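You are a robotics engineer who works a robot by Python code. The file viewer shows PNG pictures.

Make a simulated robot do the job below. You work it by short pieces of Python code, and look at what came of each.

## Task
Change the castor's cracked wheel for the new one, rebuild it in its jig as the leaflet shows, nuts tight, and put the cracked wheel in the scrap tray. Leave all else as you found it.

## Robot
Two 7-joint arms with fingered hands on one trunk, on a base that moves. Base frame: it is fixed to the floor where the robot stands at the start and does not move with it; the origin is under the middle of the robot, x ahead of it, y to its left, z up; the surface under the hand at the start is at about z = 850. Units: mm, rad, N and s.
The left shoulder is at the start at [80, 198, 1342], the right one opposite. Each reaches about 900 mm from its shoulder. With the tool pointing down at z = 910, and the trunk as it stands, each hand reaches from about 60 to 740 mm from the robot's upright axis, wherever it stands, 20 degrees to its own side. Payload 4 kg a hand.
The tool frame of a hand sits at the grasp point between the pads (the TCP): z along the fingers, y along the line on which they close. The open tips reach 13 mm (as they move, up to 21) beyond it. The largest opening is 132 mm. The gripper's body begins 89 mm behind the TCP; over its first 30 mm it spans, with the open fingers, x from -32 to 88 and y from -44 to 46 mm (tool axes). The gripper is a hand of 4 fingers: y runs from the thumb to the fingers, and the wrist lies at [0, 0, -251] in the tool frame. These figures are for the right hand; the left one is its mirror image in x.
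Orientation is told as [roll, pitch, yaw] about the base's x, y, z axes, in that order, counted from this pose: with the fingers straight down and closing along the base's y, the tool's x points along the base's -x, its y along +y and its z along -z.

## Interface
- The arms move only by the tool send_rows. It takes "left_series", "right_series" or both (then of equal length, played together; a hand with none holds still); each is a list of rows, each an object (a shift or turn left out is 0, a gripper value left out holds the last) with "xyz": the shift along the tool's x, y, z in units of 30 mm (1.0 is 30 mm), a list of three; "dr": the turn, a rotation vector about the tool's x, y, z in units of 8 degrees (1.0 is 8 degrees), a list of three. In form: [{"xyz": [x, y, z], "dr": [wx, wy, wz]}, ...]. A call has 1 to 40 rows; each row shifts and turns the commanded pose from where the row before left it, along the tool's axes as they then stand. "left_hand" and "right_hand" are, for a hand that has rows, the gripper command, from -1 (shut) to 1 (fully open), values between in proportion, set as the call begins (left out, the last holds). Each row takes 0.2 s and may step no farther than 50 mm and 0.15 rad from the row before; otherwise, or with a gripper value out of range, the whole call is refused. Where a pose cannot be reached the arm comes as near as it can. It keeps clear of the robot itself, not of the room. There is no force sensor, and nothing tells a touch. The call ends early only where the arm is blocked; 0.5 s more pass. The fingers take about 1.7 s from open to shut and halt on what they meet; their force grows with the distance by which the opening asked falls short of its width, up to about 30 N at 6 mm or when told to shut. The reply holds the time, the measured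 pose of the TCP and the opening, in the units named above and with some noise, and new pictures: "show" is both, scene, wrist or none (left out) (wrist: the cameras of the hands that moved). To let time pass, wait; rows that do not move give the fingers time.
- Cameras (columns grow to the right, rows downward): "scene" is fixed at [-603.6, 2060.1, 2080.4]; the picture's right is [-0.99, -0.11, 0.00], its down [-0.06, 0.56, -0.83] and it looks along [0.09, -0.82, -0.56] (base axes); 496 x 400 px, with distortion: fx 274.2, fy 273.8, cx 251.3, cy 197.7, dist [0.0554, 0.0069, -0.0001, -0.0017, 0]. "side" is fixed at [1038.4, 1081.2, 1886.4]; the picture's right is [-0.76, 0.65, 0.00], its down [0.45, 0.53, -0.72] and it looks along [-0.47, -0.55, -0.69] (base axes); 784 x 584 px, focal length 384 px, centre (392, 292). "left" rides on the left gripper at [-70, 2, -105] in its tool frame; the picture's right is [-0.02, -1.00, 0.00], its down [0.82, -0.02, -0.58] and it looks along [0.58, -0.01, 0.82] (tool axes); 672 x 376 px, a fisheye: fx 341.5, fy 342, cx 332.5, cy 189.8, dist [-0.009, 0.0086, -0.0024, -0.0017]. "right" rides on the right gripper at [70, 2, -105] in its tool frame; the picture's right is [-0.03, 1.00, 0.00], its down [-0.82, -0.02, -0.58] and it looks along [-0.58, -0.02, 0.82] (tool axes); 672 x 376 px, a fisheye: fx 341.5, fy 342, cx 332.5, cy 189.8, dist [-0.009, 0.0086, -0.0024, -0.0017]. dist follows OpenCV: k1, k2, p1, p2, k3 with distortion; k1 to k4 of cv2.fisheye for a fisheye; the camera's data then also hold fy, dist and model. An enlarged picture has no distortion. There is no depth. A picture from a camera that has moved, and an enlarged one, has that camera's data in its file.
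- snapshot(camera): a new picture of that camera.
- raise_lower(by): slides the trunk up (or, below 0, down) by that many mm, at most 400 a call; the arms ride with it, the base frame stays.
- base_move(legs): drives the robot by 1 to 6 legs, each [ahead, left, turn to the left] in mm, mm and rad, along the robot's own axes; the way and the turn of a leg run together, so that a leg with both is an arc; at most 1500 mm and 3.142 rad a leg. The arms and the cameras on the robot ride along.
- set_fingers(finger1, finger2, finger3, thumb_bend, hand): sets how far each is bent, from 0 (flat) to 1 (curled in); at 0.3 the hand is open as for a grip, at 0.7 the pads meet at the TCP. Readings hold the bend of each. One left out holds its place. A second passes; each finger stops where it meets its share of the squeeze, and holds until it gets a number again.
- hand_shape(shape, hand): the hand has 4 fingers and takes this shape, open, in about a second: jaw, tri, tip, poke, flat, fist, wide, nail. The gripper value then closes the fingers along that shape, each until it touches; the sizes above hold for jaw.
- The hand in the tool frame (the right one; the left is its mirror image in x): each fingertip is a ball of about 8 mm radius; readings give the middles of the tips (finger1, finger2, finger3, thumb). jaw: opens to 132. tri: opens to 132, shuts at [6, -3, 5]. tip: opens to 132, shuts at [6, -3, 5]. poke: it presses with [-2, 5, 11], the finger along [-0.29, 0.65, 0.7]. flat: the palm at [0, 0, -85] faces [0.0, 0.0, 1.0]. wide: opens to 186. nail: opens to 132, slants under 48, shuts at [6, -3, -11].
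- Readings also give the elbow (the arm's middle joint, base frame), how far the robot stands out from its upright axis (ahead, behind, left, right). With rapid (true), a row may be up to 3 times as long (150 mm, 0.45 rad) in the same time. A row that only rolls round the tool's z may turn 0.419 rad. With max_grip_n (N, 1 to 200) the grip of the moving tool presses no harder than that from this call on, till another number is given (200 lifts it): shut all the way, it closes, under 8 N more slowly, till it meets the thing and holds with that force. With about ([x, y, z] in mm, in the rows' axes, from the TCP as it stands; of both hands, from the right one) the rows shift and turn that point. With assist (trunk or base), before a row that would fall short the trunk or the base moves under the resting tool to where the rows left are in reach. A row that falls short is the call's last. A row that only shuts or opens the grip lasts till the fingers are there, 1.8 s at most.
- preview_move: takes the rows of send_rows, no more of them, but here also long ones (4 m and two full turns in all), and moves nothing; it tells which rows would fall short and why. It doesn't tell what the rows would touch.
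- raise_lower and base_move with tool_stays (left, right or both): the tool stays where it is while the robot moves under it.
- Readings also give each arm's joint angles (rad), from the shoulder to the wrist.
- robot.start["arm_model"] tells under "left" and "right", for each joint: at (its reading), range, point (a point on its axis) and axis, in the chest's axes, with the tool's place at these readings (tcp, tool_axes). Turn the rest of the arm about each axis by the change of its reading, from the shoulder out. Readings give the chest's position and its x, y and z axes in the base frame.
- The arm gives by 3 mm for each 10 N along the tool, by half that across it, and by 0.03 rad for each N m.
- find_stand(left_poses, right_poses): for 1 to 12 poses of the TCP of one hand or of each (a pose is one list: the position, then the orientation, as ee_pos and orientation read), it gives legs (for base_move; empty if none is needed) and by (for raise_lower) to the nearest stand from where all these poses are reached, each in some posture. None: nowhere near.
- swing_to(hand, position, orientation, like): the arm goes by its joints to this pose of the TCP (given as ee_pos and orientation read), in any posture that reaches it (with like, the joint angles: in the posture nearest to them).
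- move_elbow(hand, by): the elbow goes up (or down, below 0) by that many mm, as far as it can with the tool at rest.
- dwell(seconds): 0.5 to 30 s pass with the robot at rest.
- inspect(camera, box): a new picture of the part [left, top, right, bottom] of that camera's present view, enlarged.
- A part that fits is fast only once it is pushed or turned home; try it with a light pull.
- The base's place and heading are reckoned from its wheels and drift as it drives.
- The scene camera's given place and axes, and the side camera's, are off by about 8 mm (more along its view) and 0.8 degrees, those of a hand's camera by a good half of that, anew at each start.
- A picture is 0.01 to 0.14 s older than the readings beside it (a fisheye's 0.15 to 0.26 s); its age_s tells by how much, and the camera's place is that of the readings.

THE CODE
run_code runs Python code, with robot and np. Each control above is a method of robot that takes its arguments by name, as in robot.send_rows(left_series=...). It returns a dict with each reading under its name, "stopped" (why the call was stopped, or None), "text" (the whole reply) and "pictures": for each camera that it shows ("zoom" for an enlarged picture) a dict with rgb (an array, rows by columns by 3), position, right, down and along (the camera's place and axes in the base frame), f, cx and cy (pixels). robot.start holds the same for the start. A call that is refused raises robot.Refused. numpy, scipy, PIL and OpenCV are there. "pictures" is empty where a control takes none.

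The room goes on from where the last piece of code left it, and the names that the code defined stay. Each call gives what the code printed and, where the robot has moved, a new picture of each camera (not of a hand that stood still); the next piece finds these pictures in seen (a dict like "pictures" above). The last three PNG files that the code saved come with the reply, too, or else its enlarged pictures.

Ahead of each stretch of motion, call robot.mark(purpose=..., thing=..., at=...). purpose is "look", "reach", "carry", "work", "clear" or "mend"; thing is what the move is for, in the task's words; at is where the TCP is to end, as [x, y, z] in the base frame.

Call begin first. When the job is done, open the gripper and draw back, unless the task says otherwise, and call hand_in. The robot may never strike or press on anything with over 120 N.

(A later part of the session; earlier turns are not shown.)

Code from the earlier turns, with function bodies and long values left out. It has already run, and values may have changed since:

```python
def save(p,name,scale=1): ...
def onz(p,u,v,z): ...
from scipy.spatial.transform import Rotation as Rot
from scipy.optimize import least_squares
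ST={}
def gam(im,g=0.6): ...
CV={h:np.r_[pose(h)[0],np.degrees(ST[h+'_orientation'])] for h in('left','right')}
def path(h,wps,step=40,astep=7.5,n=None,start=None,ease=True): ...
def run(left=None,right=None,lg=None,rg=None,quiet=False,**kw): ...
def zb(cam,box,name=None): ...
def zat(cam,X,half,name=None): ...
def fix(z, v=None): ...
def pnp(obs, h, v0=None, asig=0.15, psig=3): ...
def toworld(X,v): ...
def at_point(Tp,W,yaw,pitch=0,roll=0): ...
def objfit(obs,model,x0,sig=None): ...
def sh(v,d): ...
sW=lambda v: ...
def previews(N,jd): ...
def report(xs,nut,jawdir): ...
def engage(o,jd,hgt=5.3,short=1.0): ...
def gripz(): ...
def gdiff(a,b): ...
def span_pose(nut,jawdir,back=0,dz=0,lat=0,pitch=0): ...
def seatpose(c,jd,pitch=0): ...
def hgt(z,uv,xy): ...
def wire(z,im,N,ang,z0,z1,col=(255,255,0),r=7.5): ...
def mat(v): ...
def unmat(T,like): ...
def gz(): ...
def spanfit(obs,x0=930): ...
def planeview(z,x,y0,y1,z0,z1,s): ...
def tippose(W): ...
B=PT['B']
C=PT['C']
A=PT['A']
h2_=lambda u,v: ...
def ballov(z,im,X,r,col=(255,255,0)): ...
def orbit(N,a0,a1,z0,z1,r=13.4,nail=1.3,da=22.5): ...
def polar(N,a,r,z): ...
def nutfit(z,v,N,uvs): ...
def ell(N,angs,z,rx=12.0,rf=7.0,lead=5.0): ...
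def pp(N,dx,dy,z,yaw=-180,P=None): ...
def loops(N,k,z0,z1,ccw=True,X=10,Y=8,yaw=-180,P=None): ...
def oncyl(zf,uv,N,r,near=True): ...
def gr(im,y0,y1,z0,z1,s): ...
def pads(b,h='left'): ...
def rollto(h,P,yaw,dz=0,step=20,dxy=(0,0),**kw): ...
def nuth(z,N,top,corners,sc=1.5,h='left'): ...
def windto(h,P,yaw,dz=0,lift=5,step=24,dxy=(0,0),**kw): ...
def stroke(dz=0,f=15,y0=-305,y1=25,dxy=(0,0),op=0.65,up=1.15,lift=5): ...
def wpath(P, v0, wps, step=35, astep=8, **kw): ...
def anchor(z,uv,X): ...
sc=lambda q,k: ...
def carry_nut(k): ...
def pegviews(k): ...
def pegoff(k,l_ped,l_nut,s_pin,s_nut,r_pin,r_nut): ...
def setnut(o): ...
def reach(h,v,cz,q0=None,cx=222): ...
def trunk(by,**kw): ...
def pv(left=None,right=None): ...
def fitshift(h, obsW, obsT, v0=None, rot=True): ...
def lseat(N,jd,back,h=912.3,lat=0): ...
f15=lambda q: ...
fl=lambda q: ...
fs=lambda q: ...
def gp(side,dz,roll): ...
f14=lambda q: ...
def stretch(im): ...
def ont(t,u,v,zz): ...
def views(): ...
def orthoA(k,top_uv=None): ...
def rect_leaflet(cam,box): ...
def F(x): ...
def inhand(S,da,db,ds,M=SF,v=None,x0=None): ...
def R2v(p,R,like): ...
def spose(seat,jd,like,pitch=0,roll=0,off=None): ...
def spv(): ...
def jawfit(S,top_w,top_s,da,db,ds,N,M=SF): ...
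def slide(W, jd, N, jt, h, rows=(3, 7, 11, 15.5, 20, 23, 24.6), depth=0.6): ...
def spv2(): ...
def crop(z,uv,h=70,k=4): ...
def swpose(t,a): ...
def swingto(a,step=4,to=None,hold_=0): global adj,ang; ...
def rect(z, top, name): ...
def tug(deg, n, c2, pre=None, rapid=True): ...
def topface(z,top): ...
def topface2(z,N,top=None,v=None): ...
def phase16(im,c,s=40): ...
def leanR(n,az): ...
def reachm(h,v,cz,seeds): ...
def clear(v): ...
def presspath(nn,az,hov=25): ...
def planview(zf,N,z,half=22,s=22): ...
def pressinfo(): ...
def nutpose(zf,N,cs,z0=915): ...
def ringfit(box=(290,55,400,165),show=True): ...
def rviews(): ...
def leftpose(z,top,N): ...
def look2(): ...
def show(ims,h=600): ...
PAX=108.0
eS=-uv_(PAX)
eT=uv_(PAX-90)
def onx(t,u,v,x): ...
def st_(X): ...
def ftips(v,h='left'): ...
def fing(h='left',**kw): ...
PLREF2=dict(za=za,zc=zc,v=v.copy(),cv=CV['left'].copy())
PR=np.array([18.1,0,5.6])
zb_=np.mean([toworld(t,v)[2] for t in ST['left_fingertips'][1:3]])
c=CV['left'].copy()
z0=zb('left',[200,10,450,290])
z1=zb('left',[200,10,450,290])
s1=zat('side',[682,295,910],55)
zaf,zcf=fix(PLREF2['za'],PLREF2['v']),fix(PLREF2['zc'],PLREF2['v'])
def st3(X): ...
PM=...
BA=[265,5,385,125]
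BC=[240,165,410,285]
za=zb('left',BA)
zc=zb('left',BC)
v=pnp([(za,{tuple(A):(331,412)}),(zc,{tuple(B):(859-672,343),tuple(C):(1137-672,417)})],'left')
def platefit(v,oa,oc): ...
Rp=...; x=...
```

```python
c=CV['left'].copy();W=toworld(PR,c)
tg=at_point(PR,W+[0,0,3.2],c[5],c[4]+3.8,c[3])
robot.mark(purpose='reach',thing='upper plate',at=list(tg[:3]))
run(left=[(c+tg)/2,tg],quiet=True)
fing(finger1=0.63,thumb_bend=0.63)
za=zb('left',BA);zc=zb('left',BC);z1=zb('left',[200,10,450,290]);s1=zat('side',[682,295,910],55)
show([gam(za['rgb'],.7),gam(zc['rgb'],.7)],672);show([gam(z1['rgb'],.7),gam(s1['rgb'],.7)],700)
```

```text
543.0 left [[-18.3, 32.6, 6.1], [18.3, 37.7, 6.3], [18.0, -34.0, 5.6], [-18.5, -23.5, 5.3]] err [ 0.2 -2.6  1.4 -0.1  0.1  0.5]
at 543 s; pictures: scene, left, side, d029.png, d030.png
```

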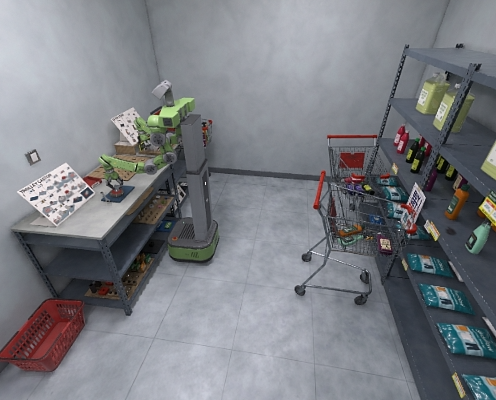

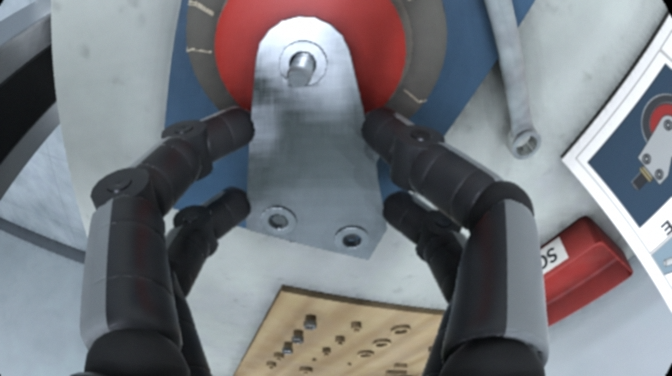

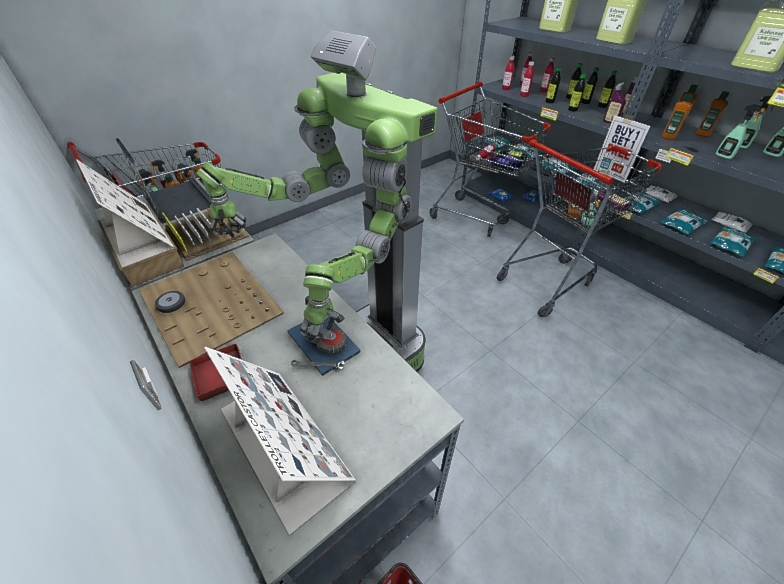

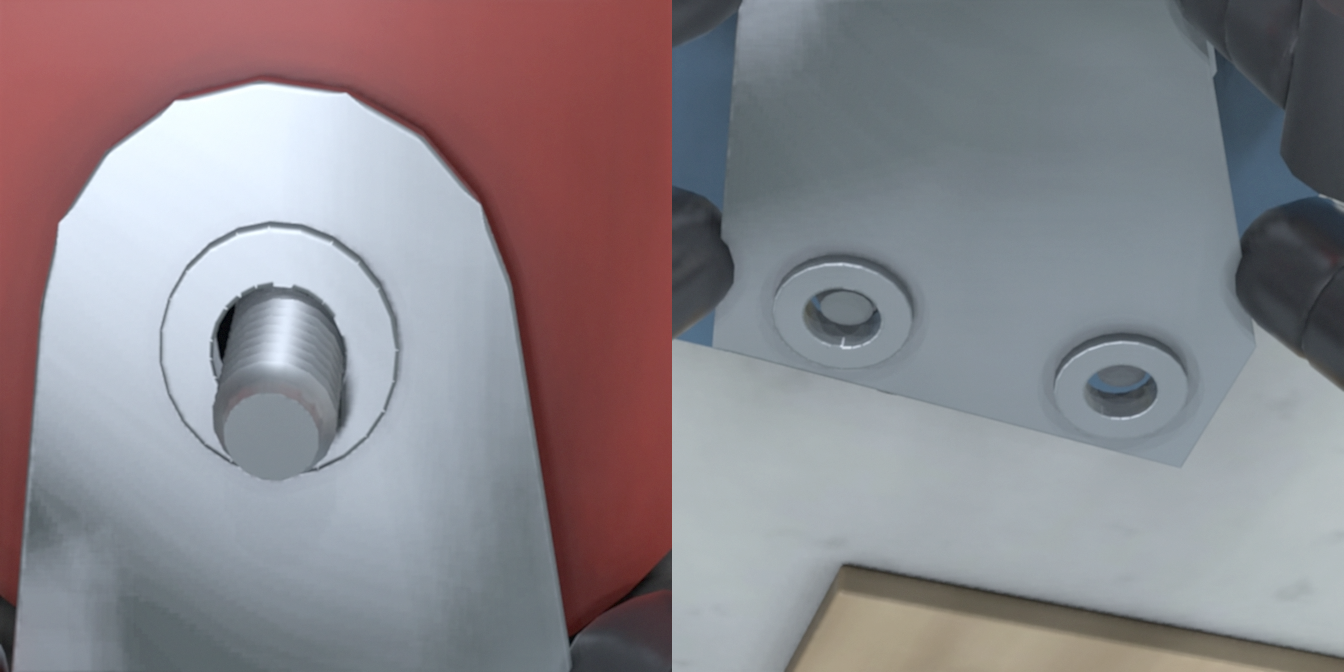

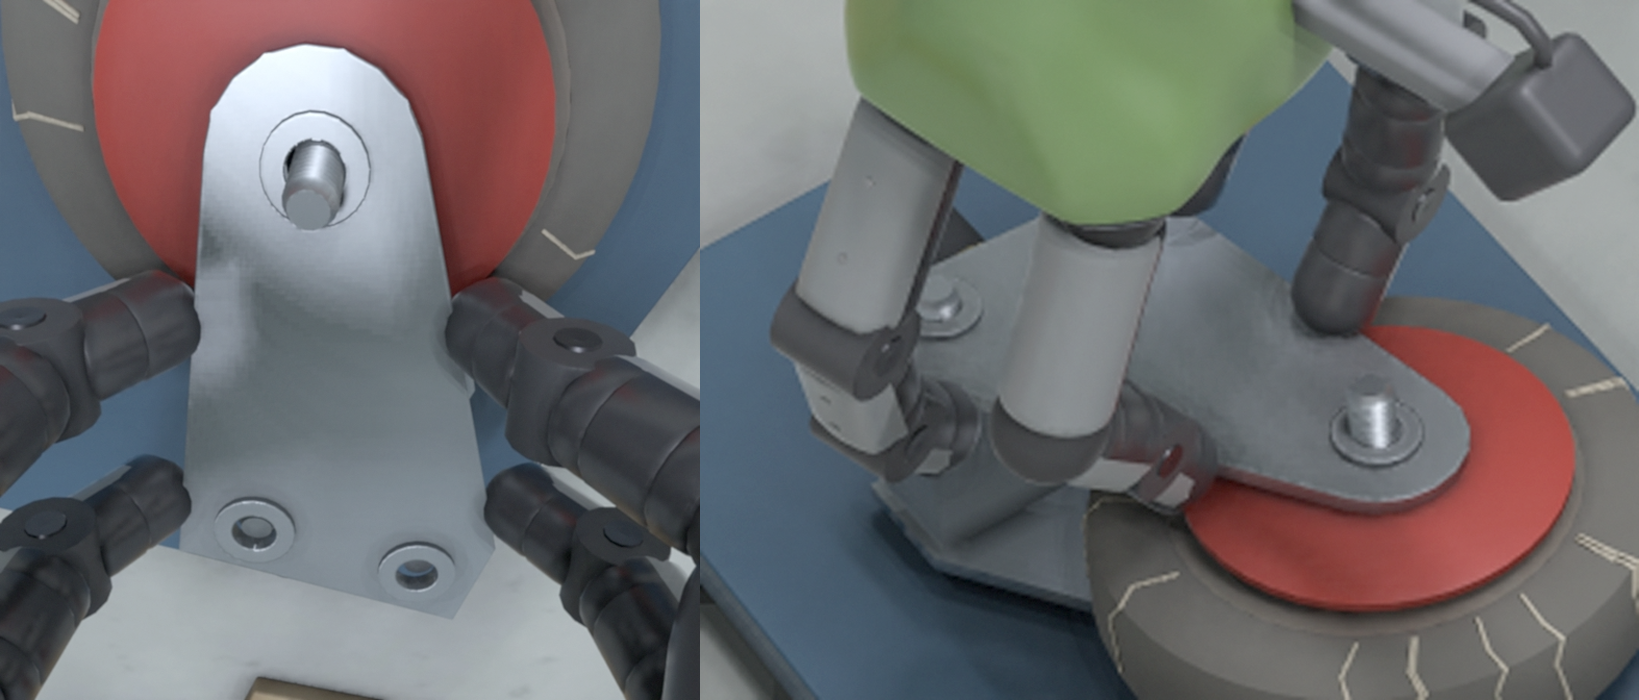

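```python
robot.mark(purpose='mend',thing='upper plate',at=list(CV['left'][:3]))
print(ST['left_bend'])
fing(thumb_bend=0.578)
print(ST['left_bend'])
za=zb('left',BA);zc=zb('left',BC);z1=zb('left',[200,10,450,290]);s1=zat('side',[682,295,910],55)
show([gam(za['rgb'],.7),gam(zc['rgb'],.7)],672);show([gam(z1['rgb'],.7),gam(s1['rgb'],.7)],700)
```

```text
[0.55, 0.52, 0.54, 0.62]
  544.7 left [[-18.2, 27.1, 5.3], [17.7, 31.1, 5.5], [18.3, -31.5, 4.8], [-18.0, -29.1, 4.7]] err [-1.2 -2.3 -0.2 -0.2 -0.   0.5]
[0.58, 0.56, 0.55, 0.57]
at 545 s; pictures: scene, left, side, d031.png, d032.png
```

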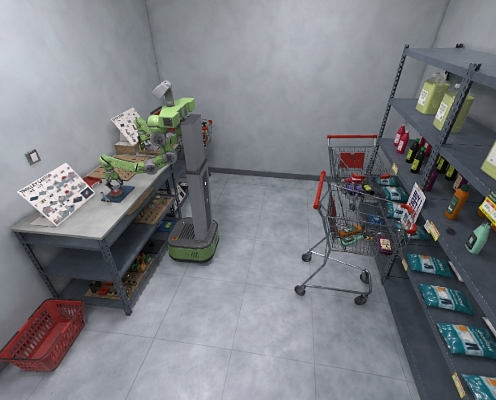

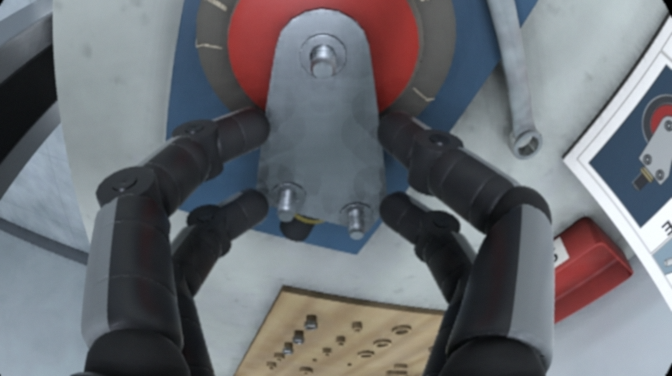

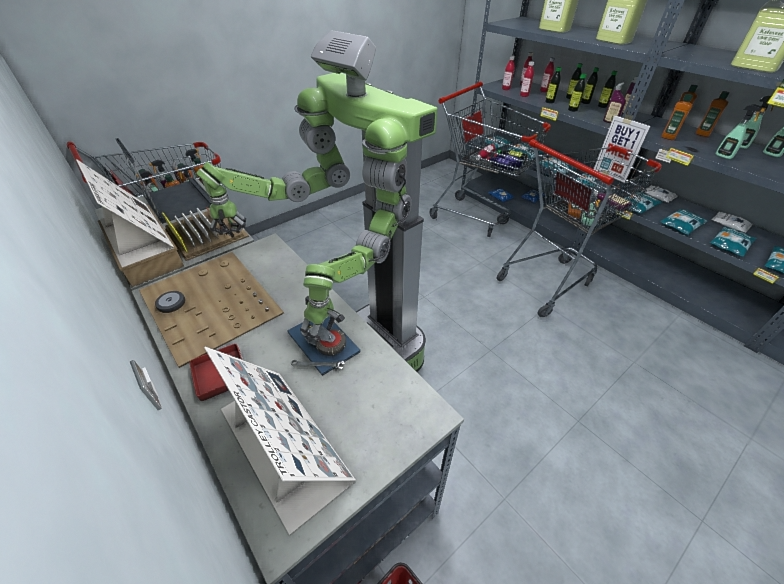

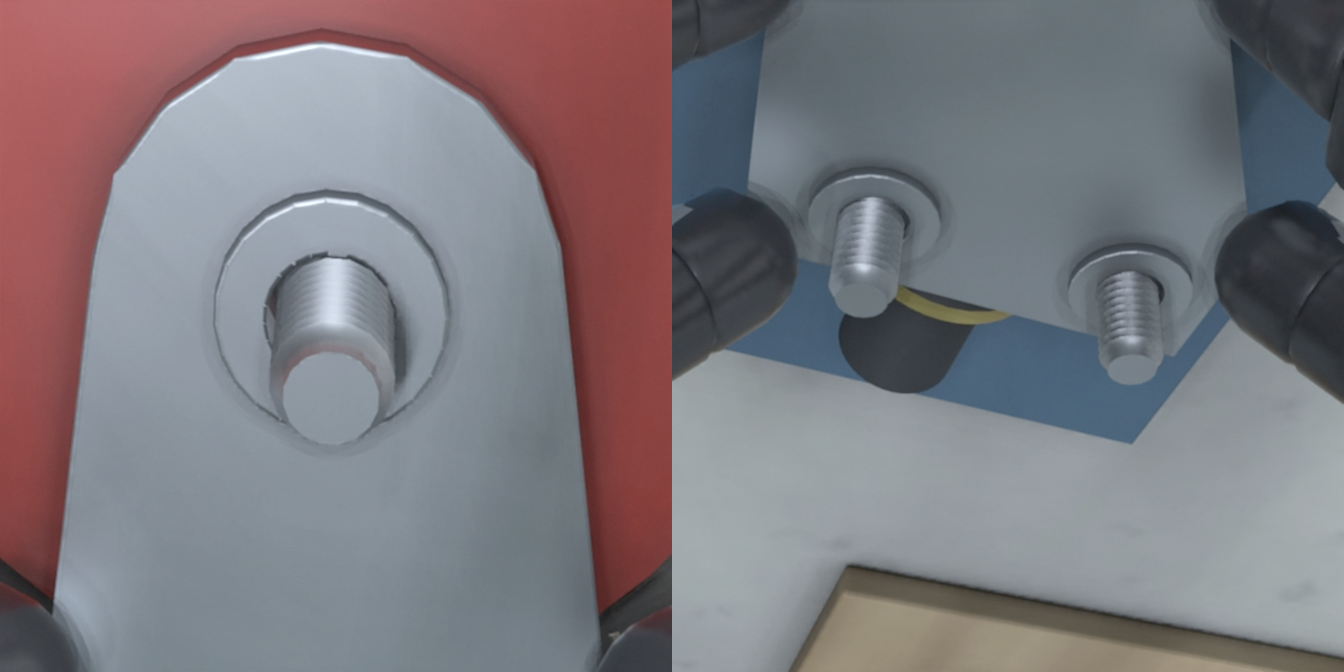

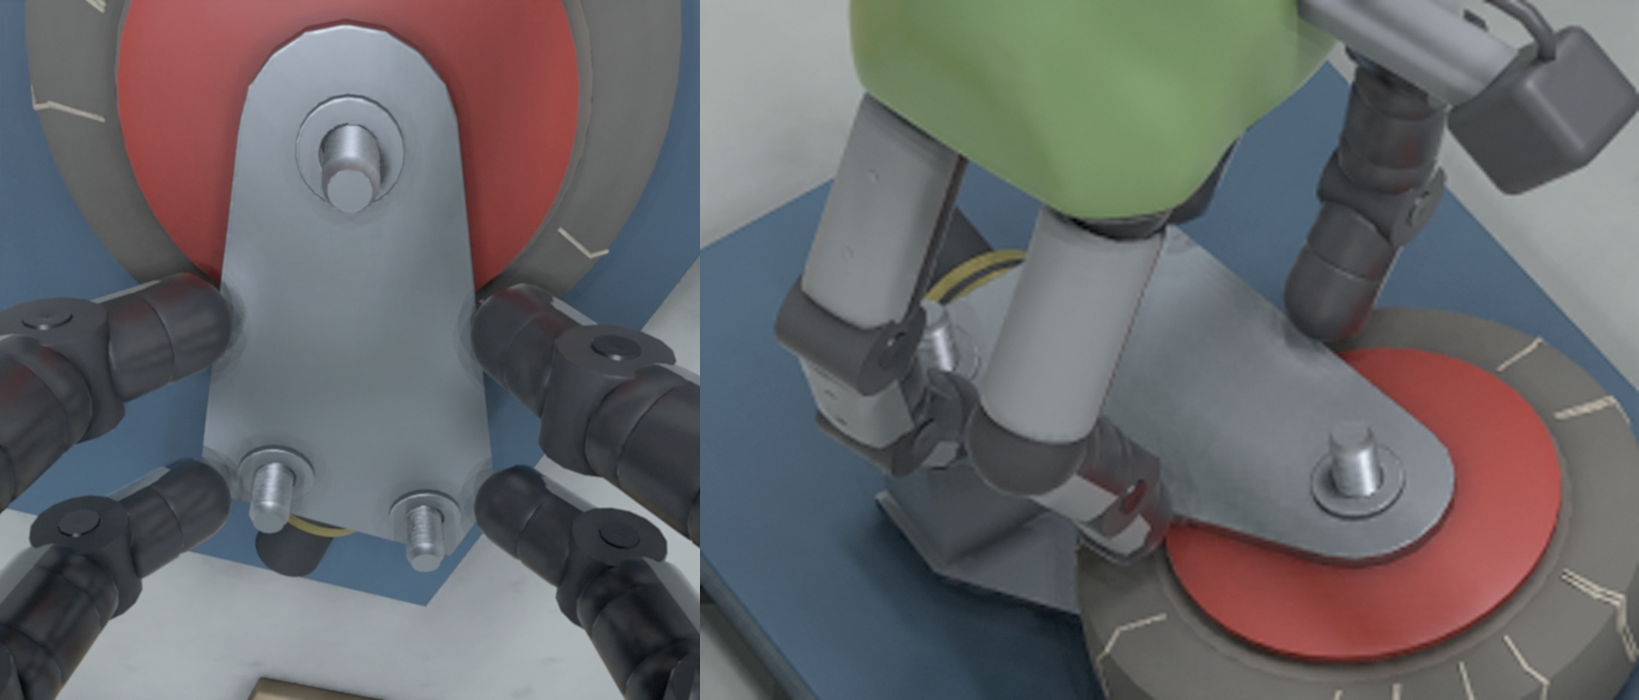

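```python
r=robot.snapshot(camera='right');pr=r['pictures']['right'];save(pr,'d_r.png',2)
zw=zat('right',[1005,-238,875],75);show([gam(zw['rgb'],.7)],800)
s1=zat('side',[680,355,895],50);z1=zb('left',[180,0,470,160]);show([gam(z1['rgb'],.7),gam(s1['rgb'],.7)],672)
```

```text
at 545 s; pictures: d_r.png, d033.png, d034.png
```

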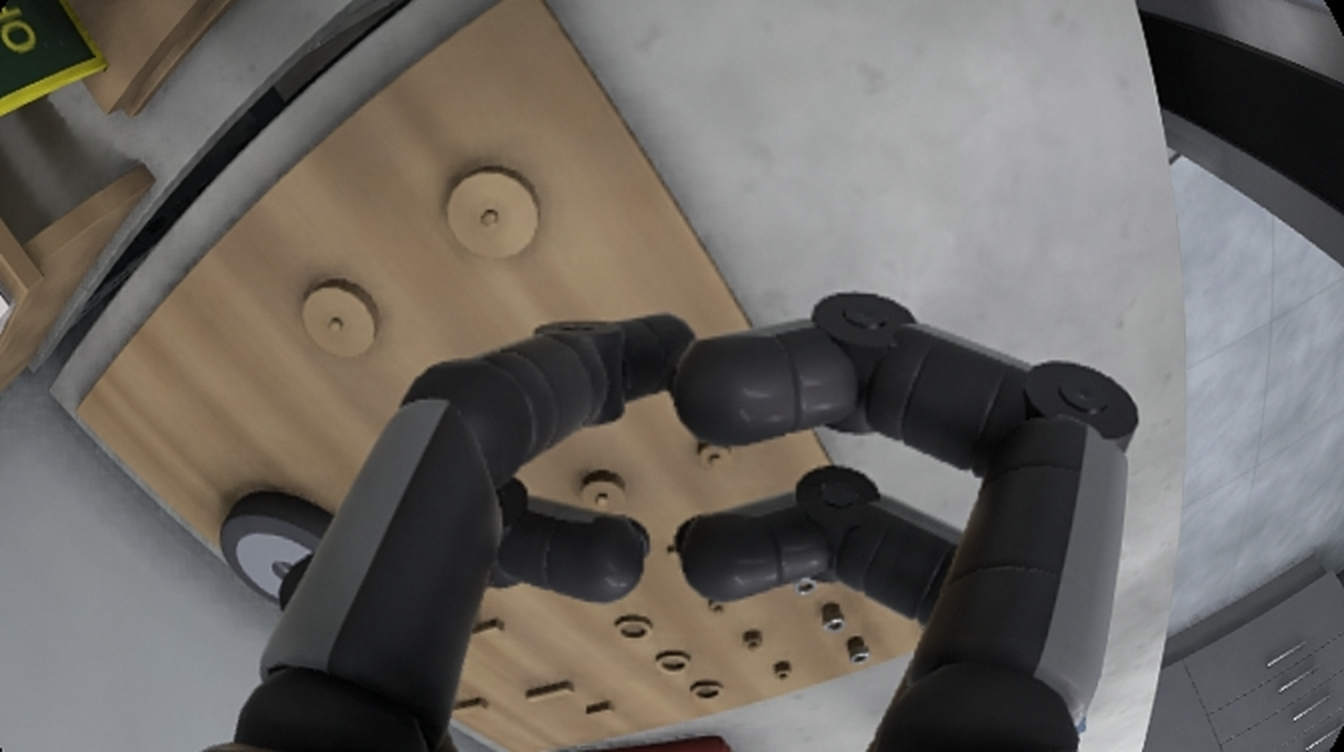

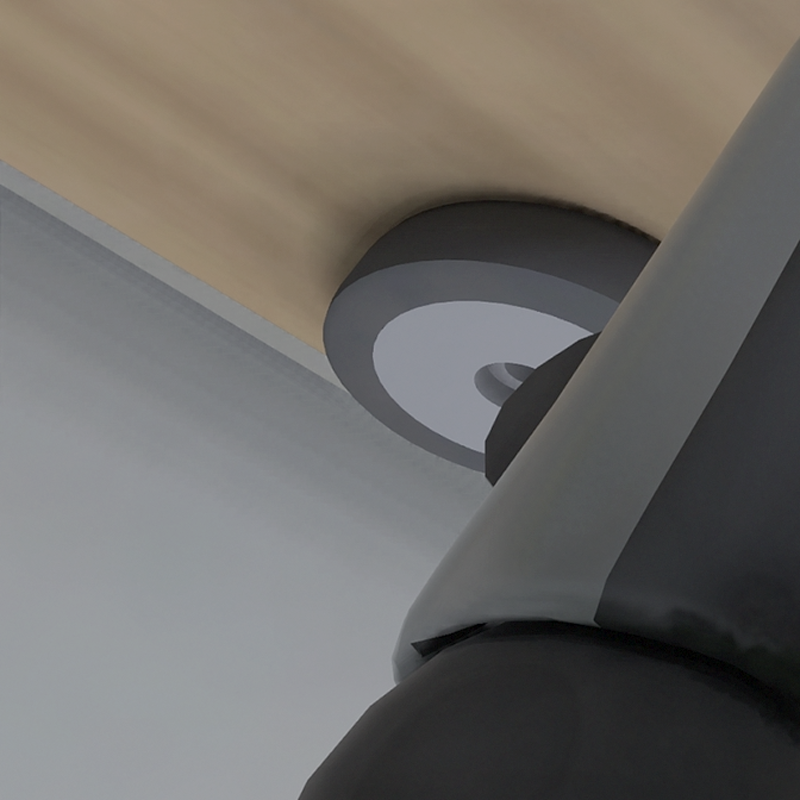

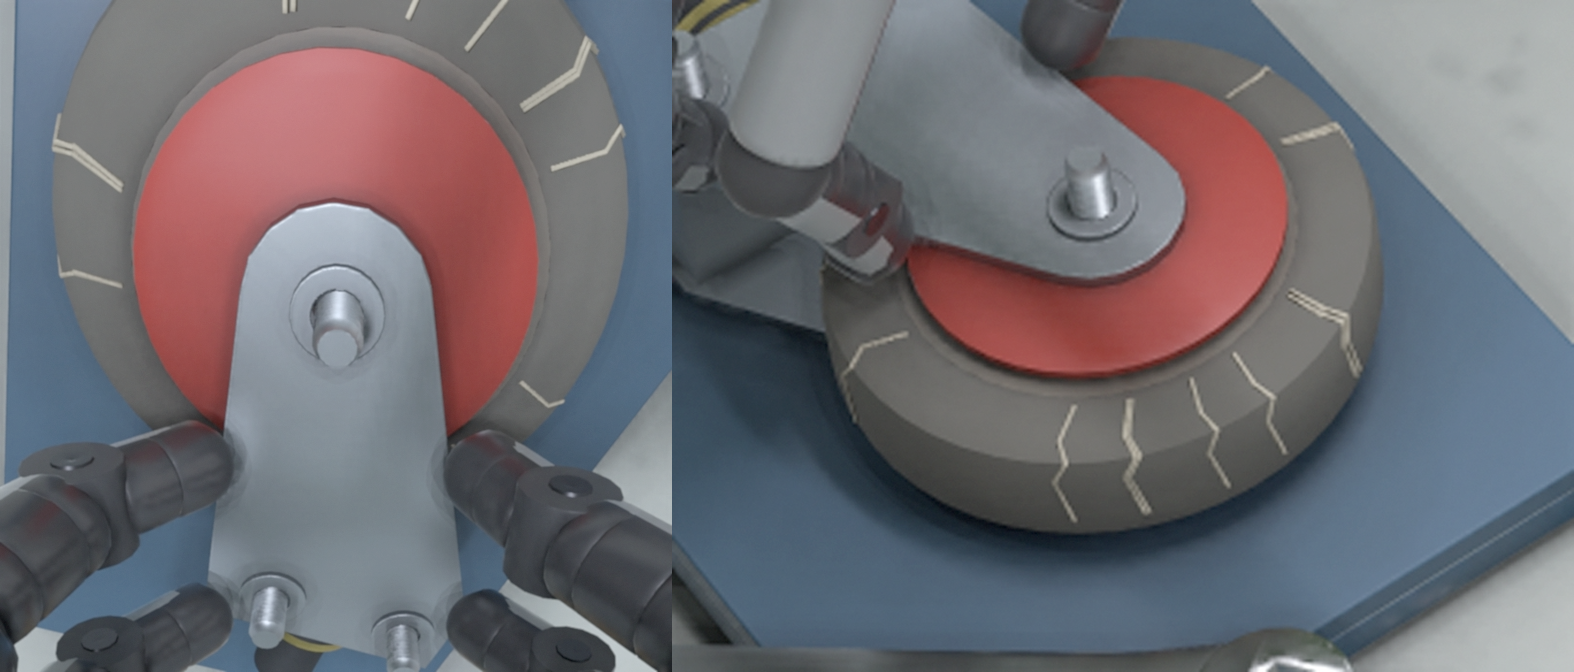

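```python
sc_=584/672
sa=anchor(s1,(413*sc_,160*sc_),A)
def circfit(zf,pts,c0,z0,r0,freec=False):
    def f(x):
        P=np.array([onz(zf,*q,x[0]) for q in pts]);return np.linalg.norm(P[:,:2]-c0[:2],axis=1)-x[1]
    s=least_squares(f,[z0,r0]);return s.x.round(2),np.abs(s.fun).max().round(2)
print('shoulder',circfit(sa,[np.array(q)*sc_ for q in [(700,237),(671,321),(600,395),(544,428),(465,455),(394,463),(268,433),(190,347),(665,126),(596,68)]],A,900,48))
print('guard',circfit(sa,[np.array(q)*sc_ for q in [(615,205),(570,105),(480,76),(550,318),(420,373),(300,340),(237,255)]],A,903,33))
zs=zat('side',[690,375,898],22);show([stretch(gam(zs['rgb'],.7))],900)
```

```text
anchor side [-0.  -0.1  0.1]
shoulder (array([896.66,  48.36]), np.float64(2.49))
guard (array([904.1 ,  34.13]), np.float64(1.15))
at 545 s; pictures: d035.png
```

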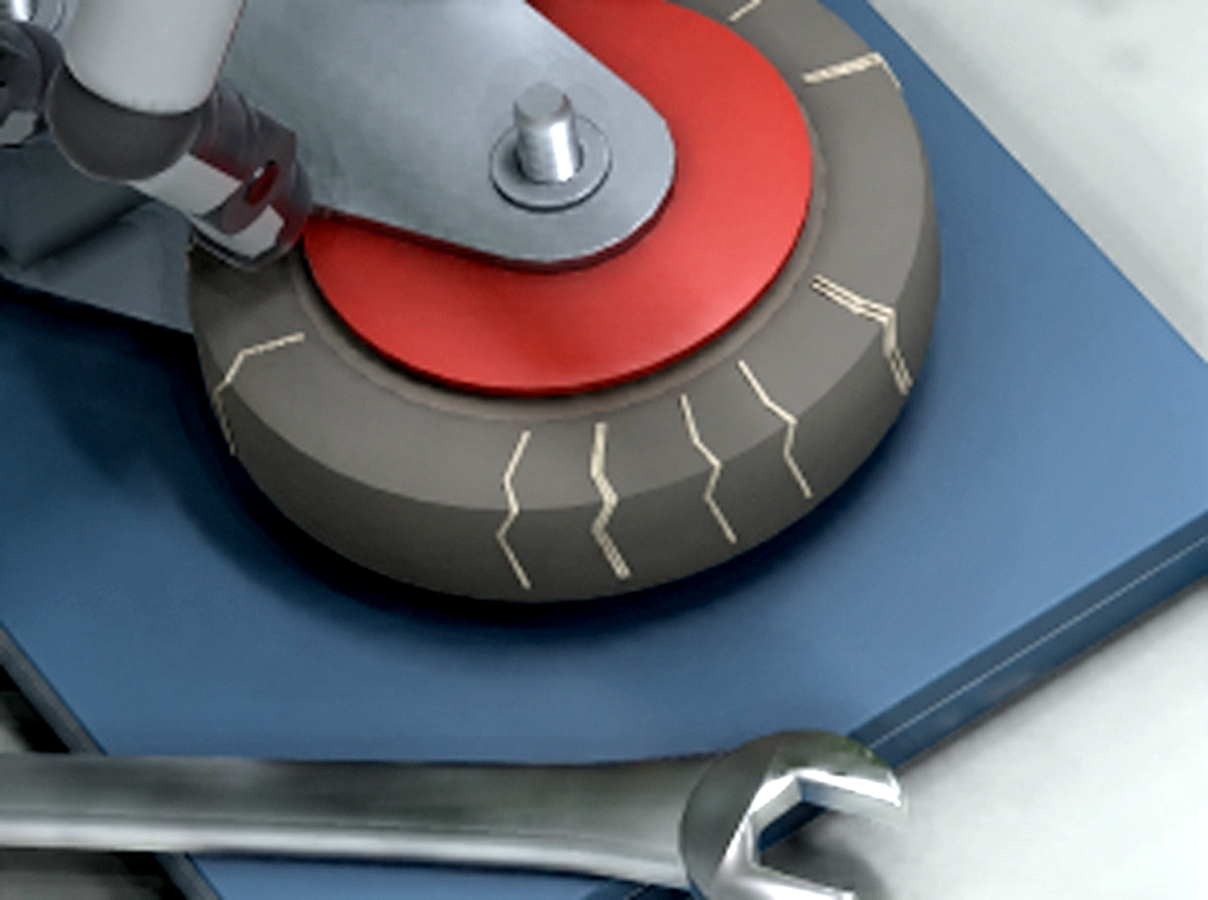

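```python
off=np.array([-1.5,-3.0,0.4,0.0,-0.3,0.55])
G=A+eS*64.3+eT*1.0
tg=at_point(PR,[G[0],G[1],903.7],PAX-360,9.2)-off
robot.mark(purpose='mend',thing='upper plate',at=list(tg[:3]))
fing(finger1=0.40,thumb_bend=0.40,finger2=0.485,finger3=0.485)
p=path('left',[tg],step=7,astep=3);run(left=p+[tg]*2,max_grip_n=16)
BA=[265,20,385,140];BC=[240,180,410,300]
za=zb('left',BA);zc=zb('left',BC)
show([gam(za['rgb'],.7),gam(zc['rgb'],.7)],672)
```

```text
546.0 left [[-18.2, 56.7, 6.1], [17.4, 44.8, 5.0], [18.5, -43.6, 4.8], [-19.8, -59.2, 6.1]] err [-1.2 -3.1  0.9 -0.2 -0.   0.5]
547.3 l cmd [ 683.   299.5  905.9    0.     9.5 -252.6] err [-1.1  -3.17  0.47 -0.17 -0.16  0.55] camerr [ 0.68 -3.4   0.   -0.2  -0.18  0.56] w 100.9 q [0.36, -0.34, 1.178, 1.112, 1.192, -2.539, -2.103] chestz 1318.9
at 547 s; pictures: scene, left, side, d036.png
```

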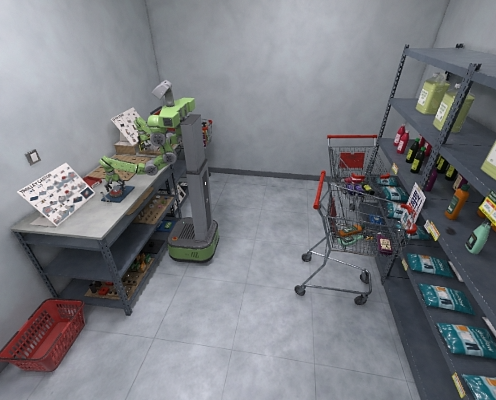

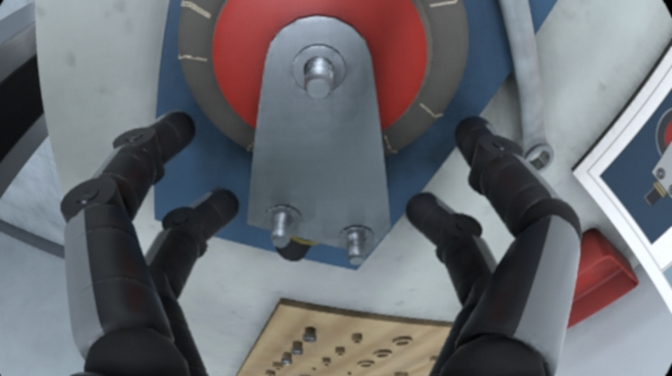

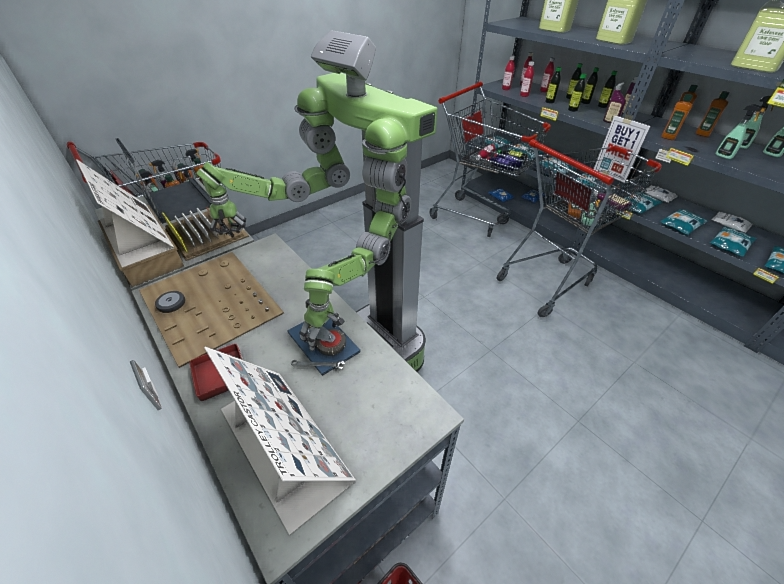

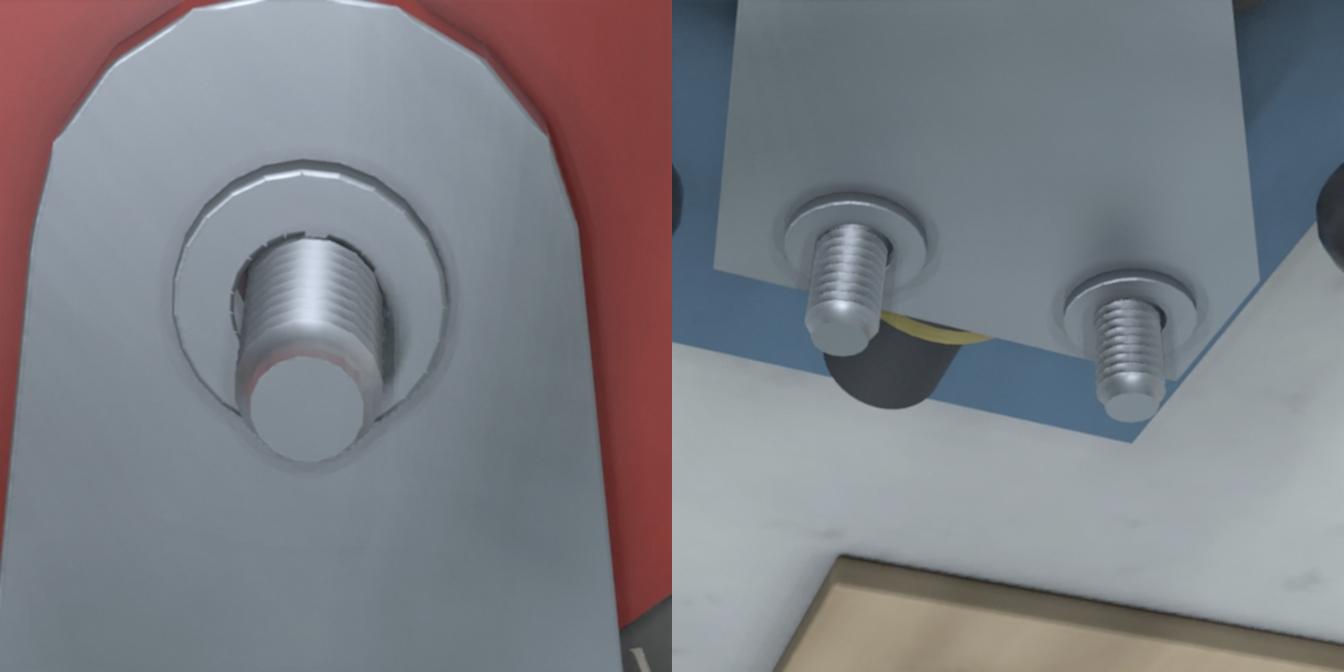

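```python
v=pnp([(za,{tuple(A):(307,409)}),(zc,{tuple(B):(840-672,339),tuple(C):(1132-672,407)})],'left');ftips(v)
print('jig corner now',onz(fix(zc,v),1132-672,443,865.9).round(1),'before',onz(fix(PLREF2['zc'],PLREF2['v']),1141-672,512,865.9).round(1))
x,Rp=platefit(v,{'l2':(53,143),'r2':(549,137)},{'p1':(714-672,269),'p3':(1260-672,281)})
```

```text
pnp [ 681.52  296.03  906.38   -0.21    9.32 -251.91] d [-1.48 -3.43  0.44 -0.21 -0.18  0.64] res 0.06
TCP [46.   0.9] [array([ 28.7, -57.7, 898.7]), array([ 64. , -43.9, 904.1]), array([ 64.9,  44.5, 904.8]), array([ 28. ,  58.9, 897.2])]
jig corner now [745.9 181.6 865.9] before [745.2 181.8 865.9]
obj [665.23 339.57 906.63   0.05  -0.08 -72.31] res 0.1
 tips in plate frame [array([ 29.5, -56.4,  -8. ]), array([ 64.7, -42.4,  -2.6]), array([65.1, 46. , -2. ]), array([28.2, 60.2, -9.5])]
at 547 s; pictures: none, as the robot has not moved
```

```python
c=sh(CV['left'],eT*-.5+[0,0,-0.6])
robot.mark(purpose='reach',thing='upper plate',at=list(c[:3]))
run(left=[c],quiet=True)
fing(finger2=0.62,finger3=0.62)
robot.mark(purpose='carry',thing='upper plate',at=list(sh(c,[0,0,14.5])[:3]))
run(left=[sh(c,eS*-.9*q/14.8+[0,0,q]) for q in (1.5,5,9,12.5,14.8,14.8,14.8)]);print(ST['left_fingertips'])
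BA=[265,0,385,120];BC=[240,165,410,285]
za=zb('left',BA);zc=zb('left',BC);s1=zat('side',[682,295,910],55)
show([gam(za['rgb'],.7),gam(zc['rgb'],.7)],672);show([gam(s1['rgb'],.7)],700)
```

```text
548.7 left [[-18.4, 58.6, 4.6], [17.8, 36.0, 6.4], [17.7, -36.1, 5.8], [-19.3, -58.2, 4.8]] err [-1.7 -3.4  0.4 -0.2 -0.2  0.6]
550.2 l cmd [ 682.2  300.2  920.1    0.     9.5 -252.6] err [-2.05 -3.17  1.37 -0.11 -0.16  0.55] camerr [ 1.55 -2.76  1.07 -0.23 -0.2   0.56] w 101.0 q [0.36, -0.356, 1.246, 1.082, 1.232, -2.588, -2.061] chestz 1318.9
[[-18.4, 58.6, 4.6], [17.8, 36.0, 6.4], [17.7, -36.1, 5.8], [-19.3, -58.2, 4.8]]
at 550 s; pictures: scene, left, side, d037.png, d038.png
```

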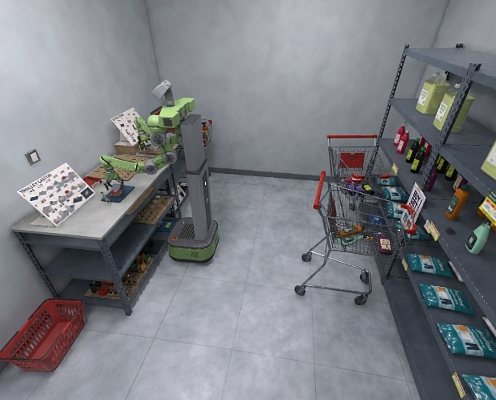

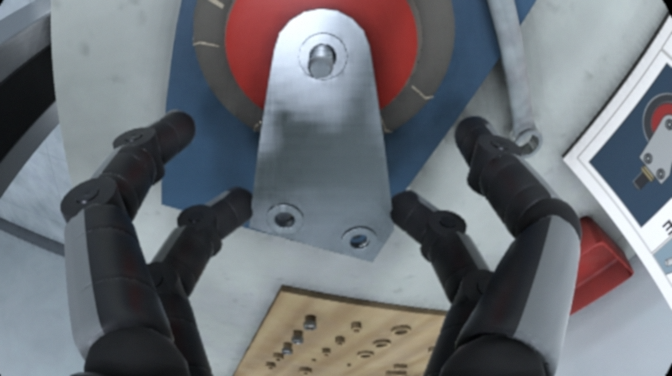

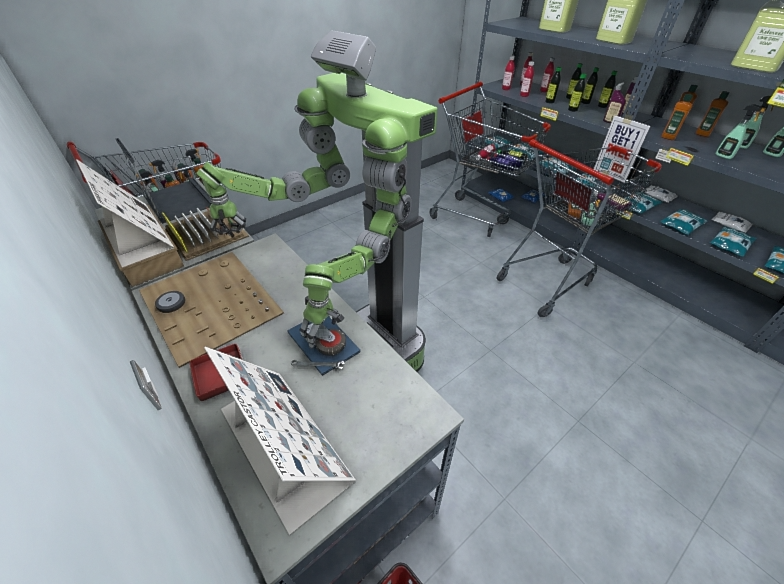

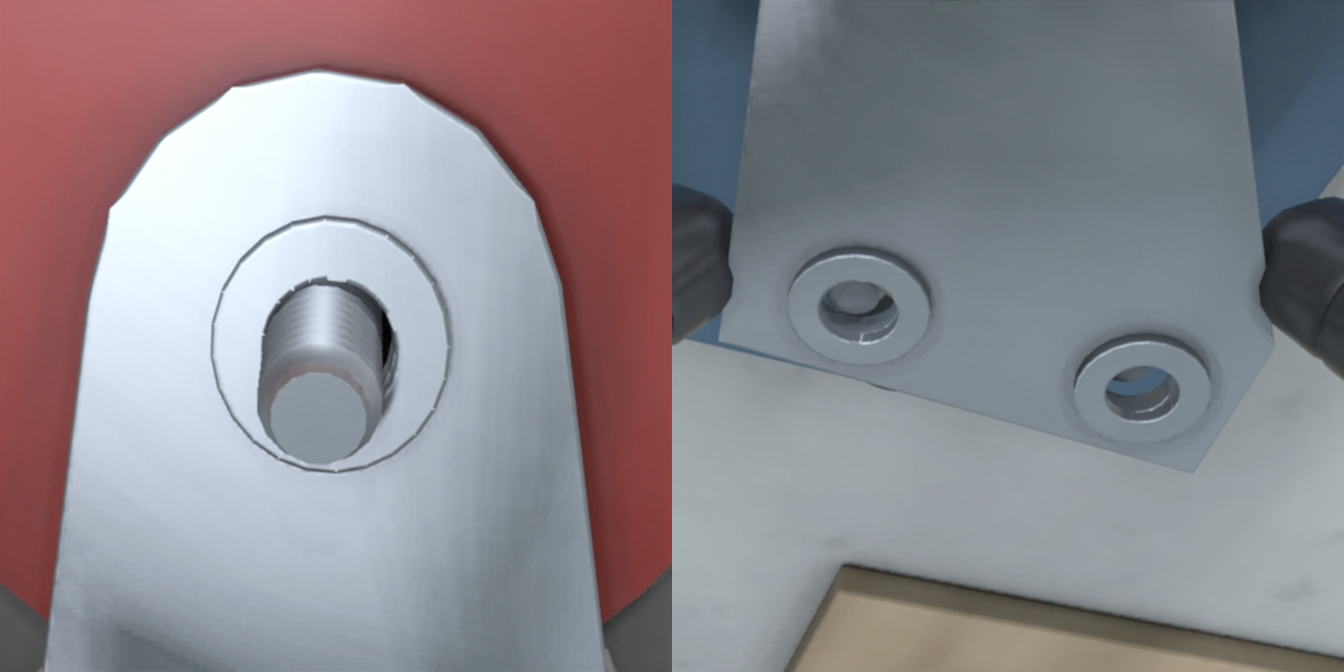

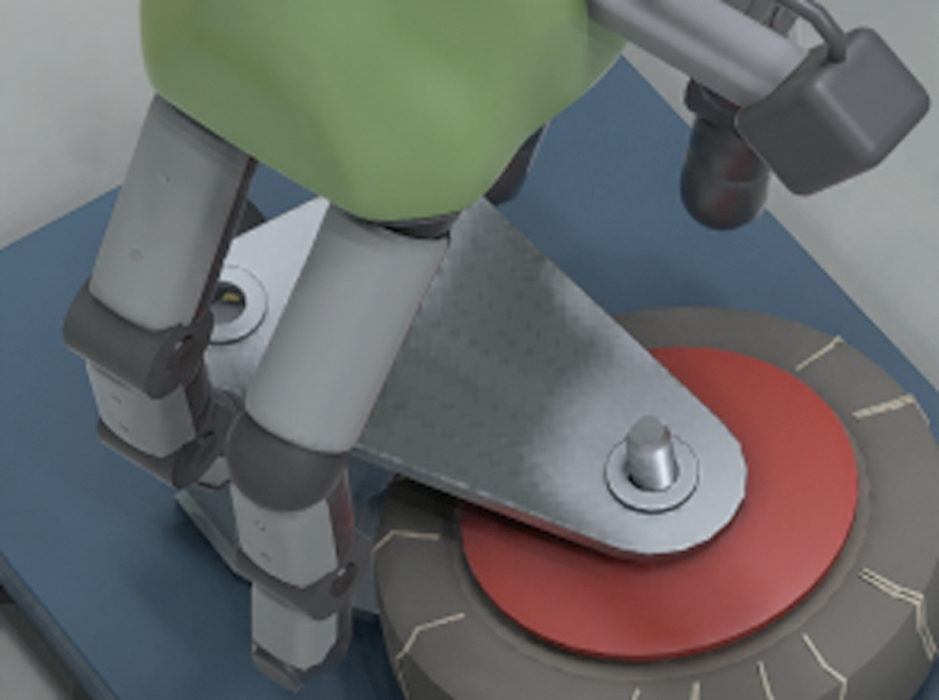

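```python
v=pnp([(za,{tuple(A):(319,417)}),(zc,{tuple(B):(855-672,297)})],'left');ftips(v)
x,Rp=platefit(v,{'t0':(320,72),'tl':(232,89),'tr':(404,86),'l2':(110,210),'r2':(534,202)},{'p1':(718-672,340),'p2':(1193-672,473),'p3':(1274-672,342)})
for y in (28.5,-28.5): print((Rp.T@(toworld([-18.2,y,5.3],v)-x[:3])).round(1),toworld([-18.2,y,5.3],v).round(1))
```

```text
pnp [ 681.05  297.18  921.52   -0.18    9.32 -251.93] d [-1.2  -2.99  1.39 -0.18 -0.18  0.62] res 0.06
TCP [44.7  0.8] [array([ 27.4, -57.8, 913.8]), array([ 63.4, -35.2, 918. ]), array([ 63.1,  36.9, 918.8]), array([ 26.4,  59. , 913.8])]
obj [665.92 339.63 909.39  -0.82 -10.52 -71.91] res 0.8
 tips in plate frame [array([ 28. , -57.4,  -1.5]), array([ 64.1, -34.7,  -3.7]), array([64.1, 37.3, -1.8]), array([27.1, 59.4,  0.3])]
[ 28.2 -27.3  -1.7] [648.7 304.6 913.3]
[28.2 29.7 -0.7] [702.8 322.3 913.4]
at 550 s; pictures: none, as the robot has not moved
```

```python
c=CV['left'].copy();W=toworld(PR,c)
tg=at_point(PR,W,c[5],c[4]+1.6,c[3])
robot.mark(purpose='reach',thing='upper plate',at=list(tg[:3]))
run(left=[tg],quiet=True)
fing(finger1=0.60,thumb_bend=0.586)
za=zb('left',BA);zc=zb('left',BC);z1=zb('left',[200,0,450,280]);s1=zat('side',[682,295,910],55)
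show([gam(za['rgb'],.7),gam(zc['rgb'],.7)],672);show([gam(z1['rgb'],.7),gam(s1['rgb'],.7)],700);print(ST['left_bend'])
```

```text
551.9 left [[-17.7, 31.9, 4.8], [17.8, 36.0, 6.4], [17.7, -36.1, 5.8], [-19.9, -29.1, 5.8]] err [-2.4 -3.   1.4 -0.3 -0.2  0.6]
[0.55, 0.53, 0.53, 0.58]
at 552 s; pictures: scene, left, side, d039.png, d040.png
```

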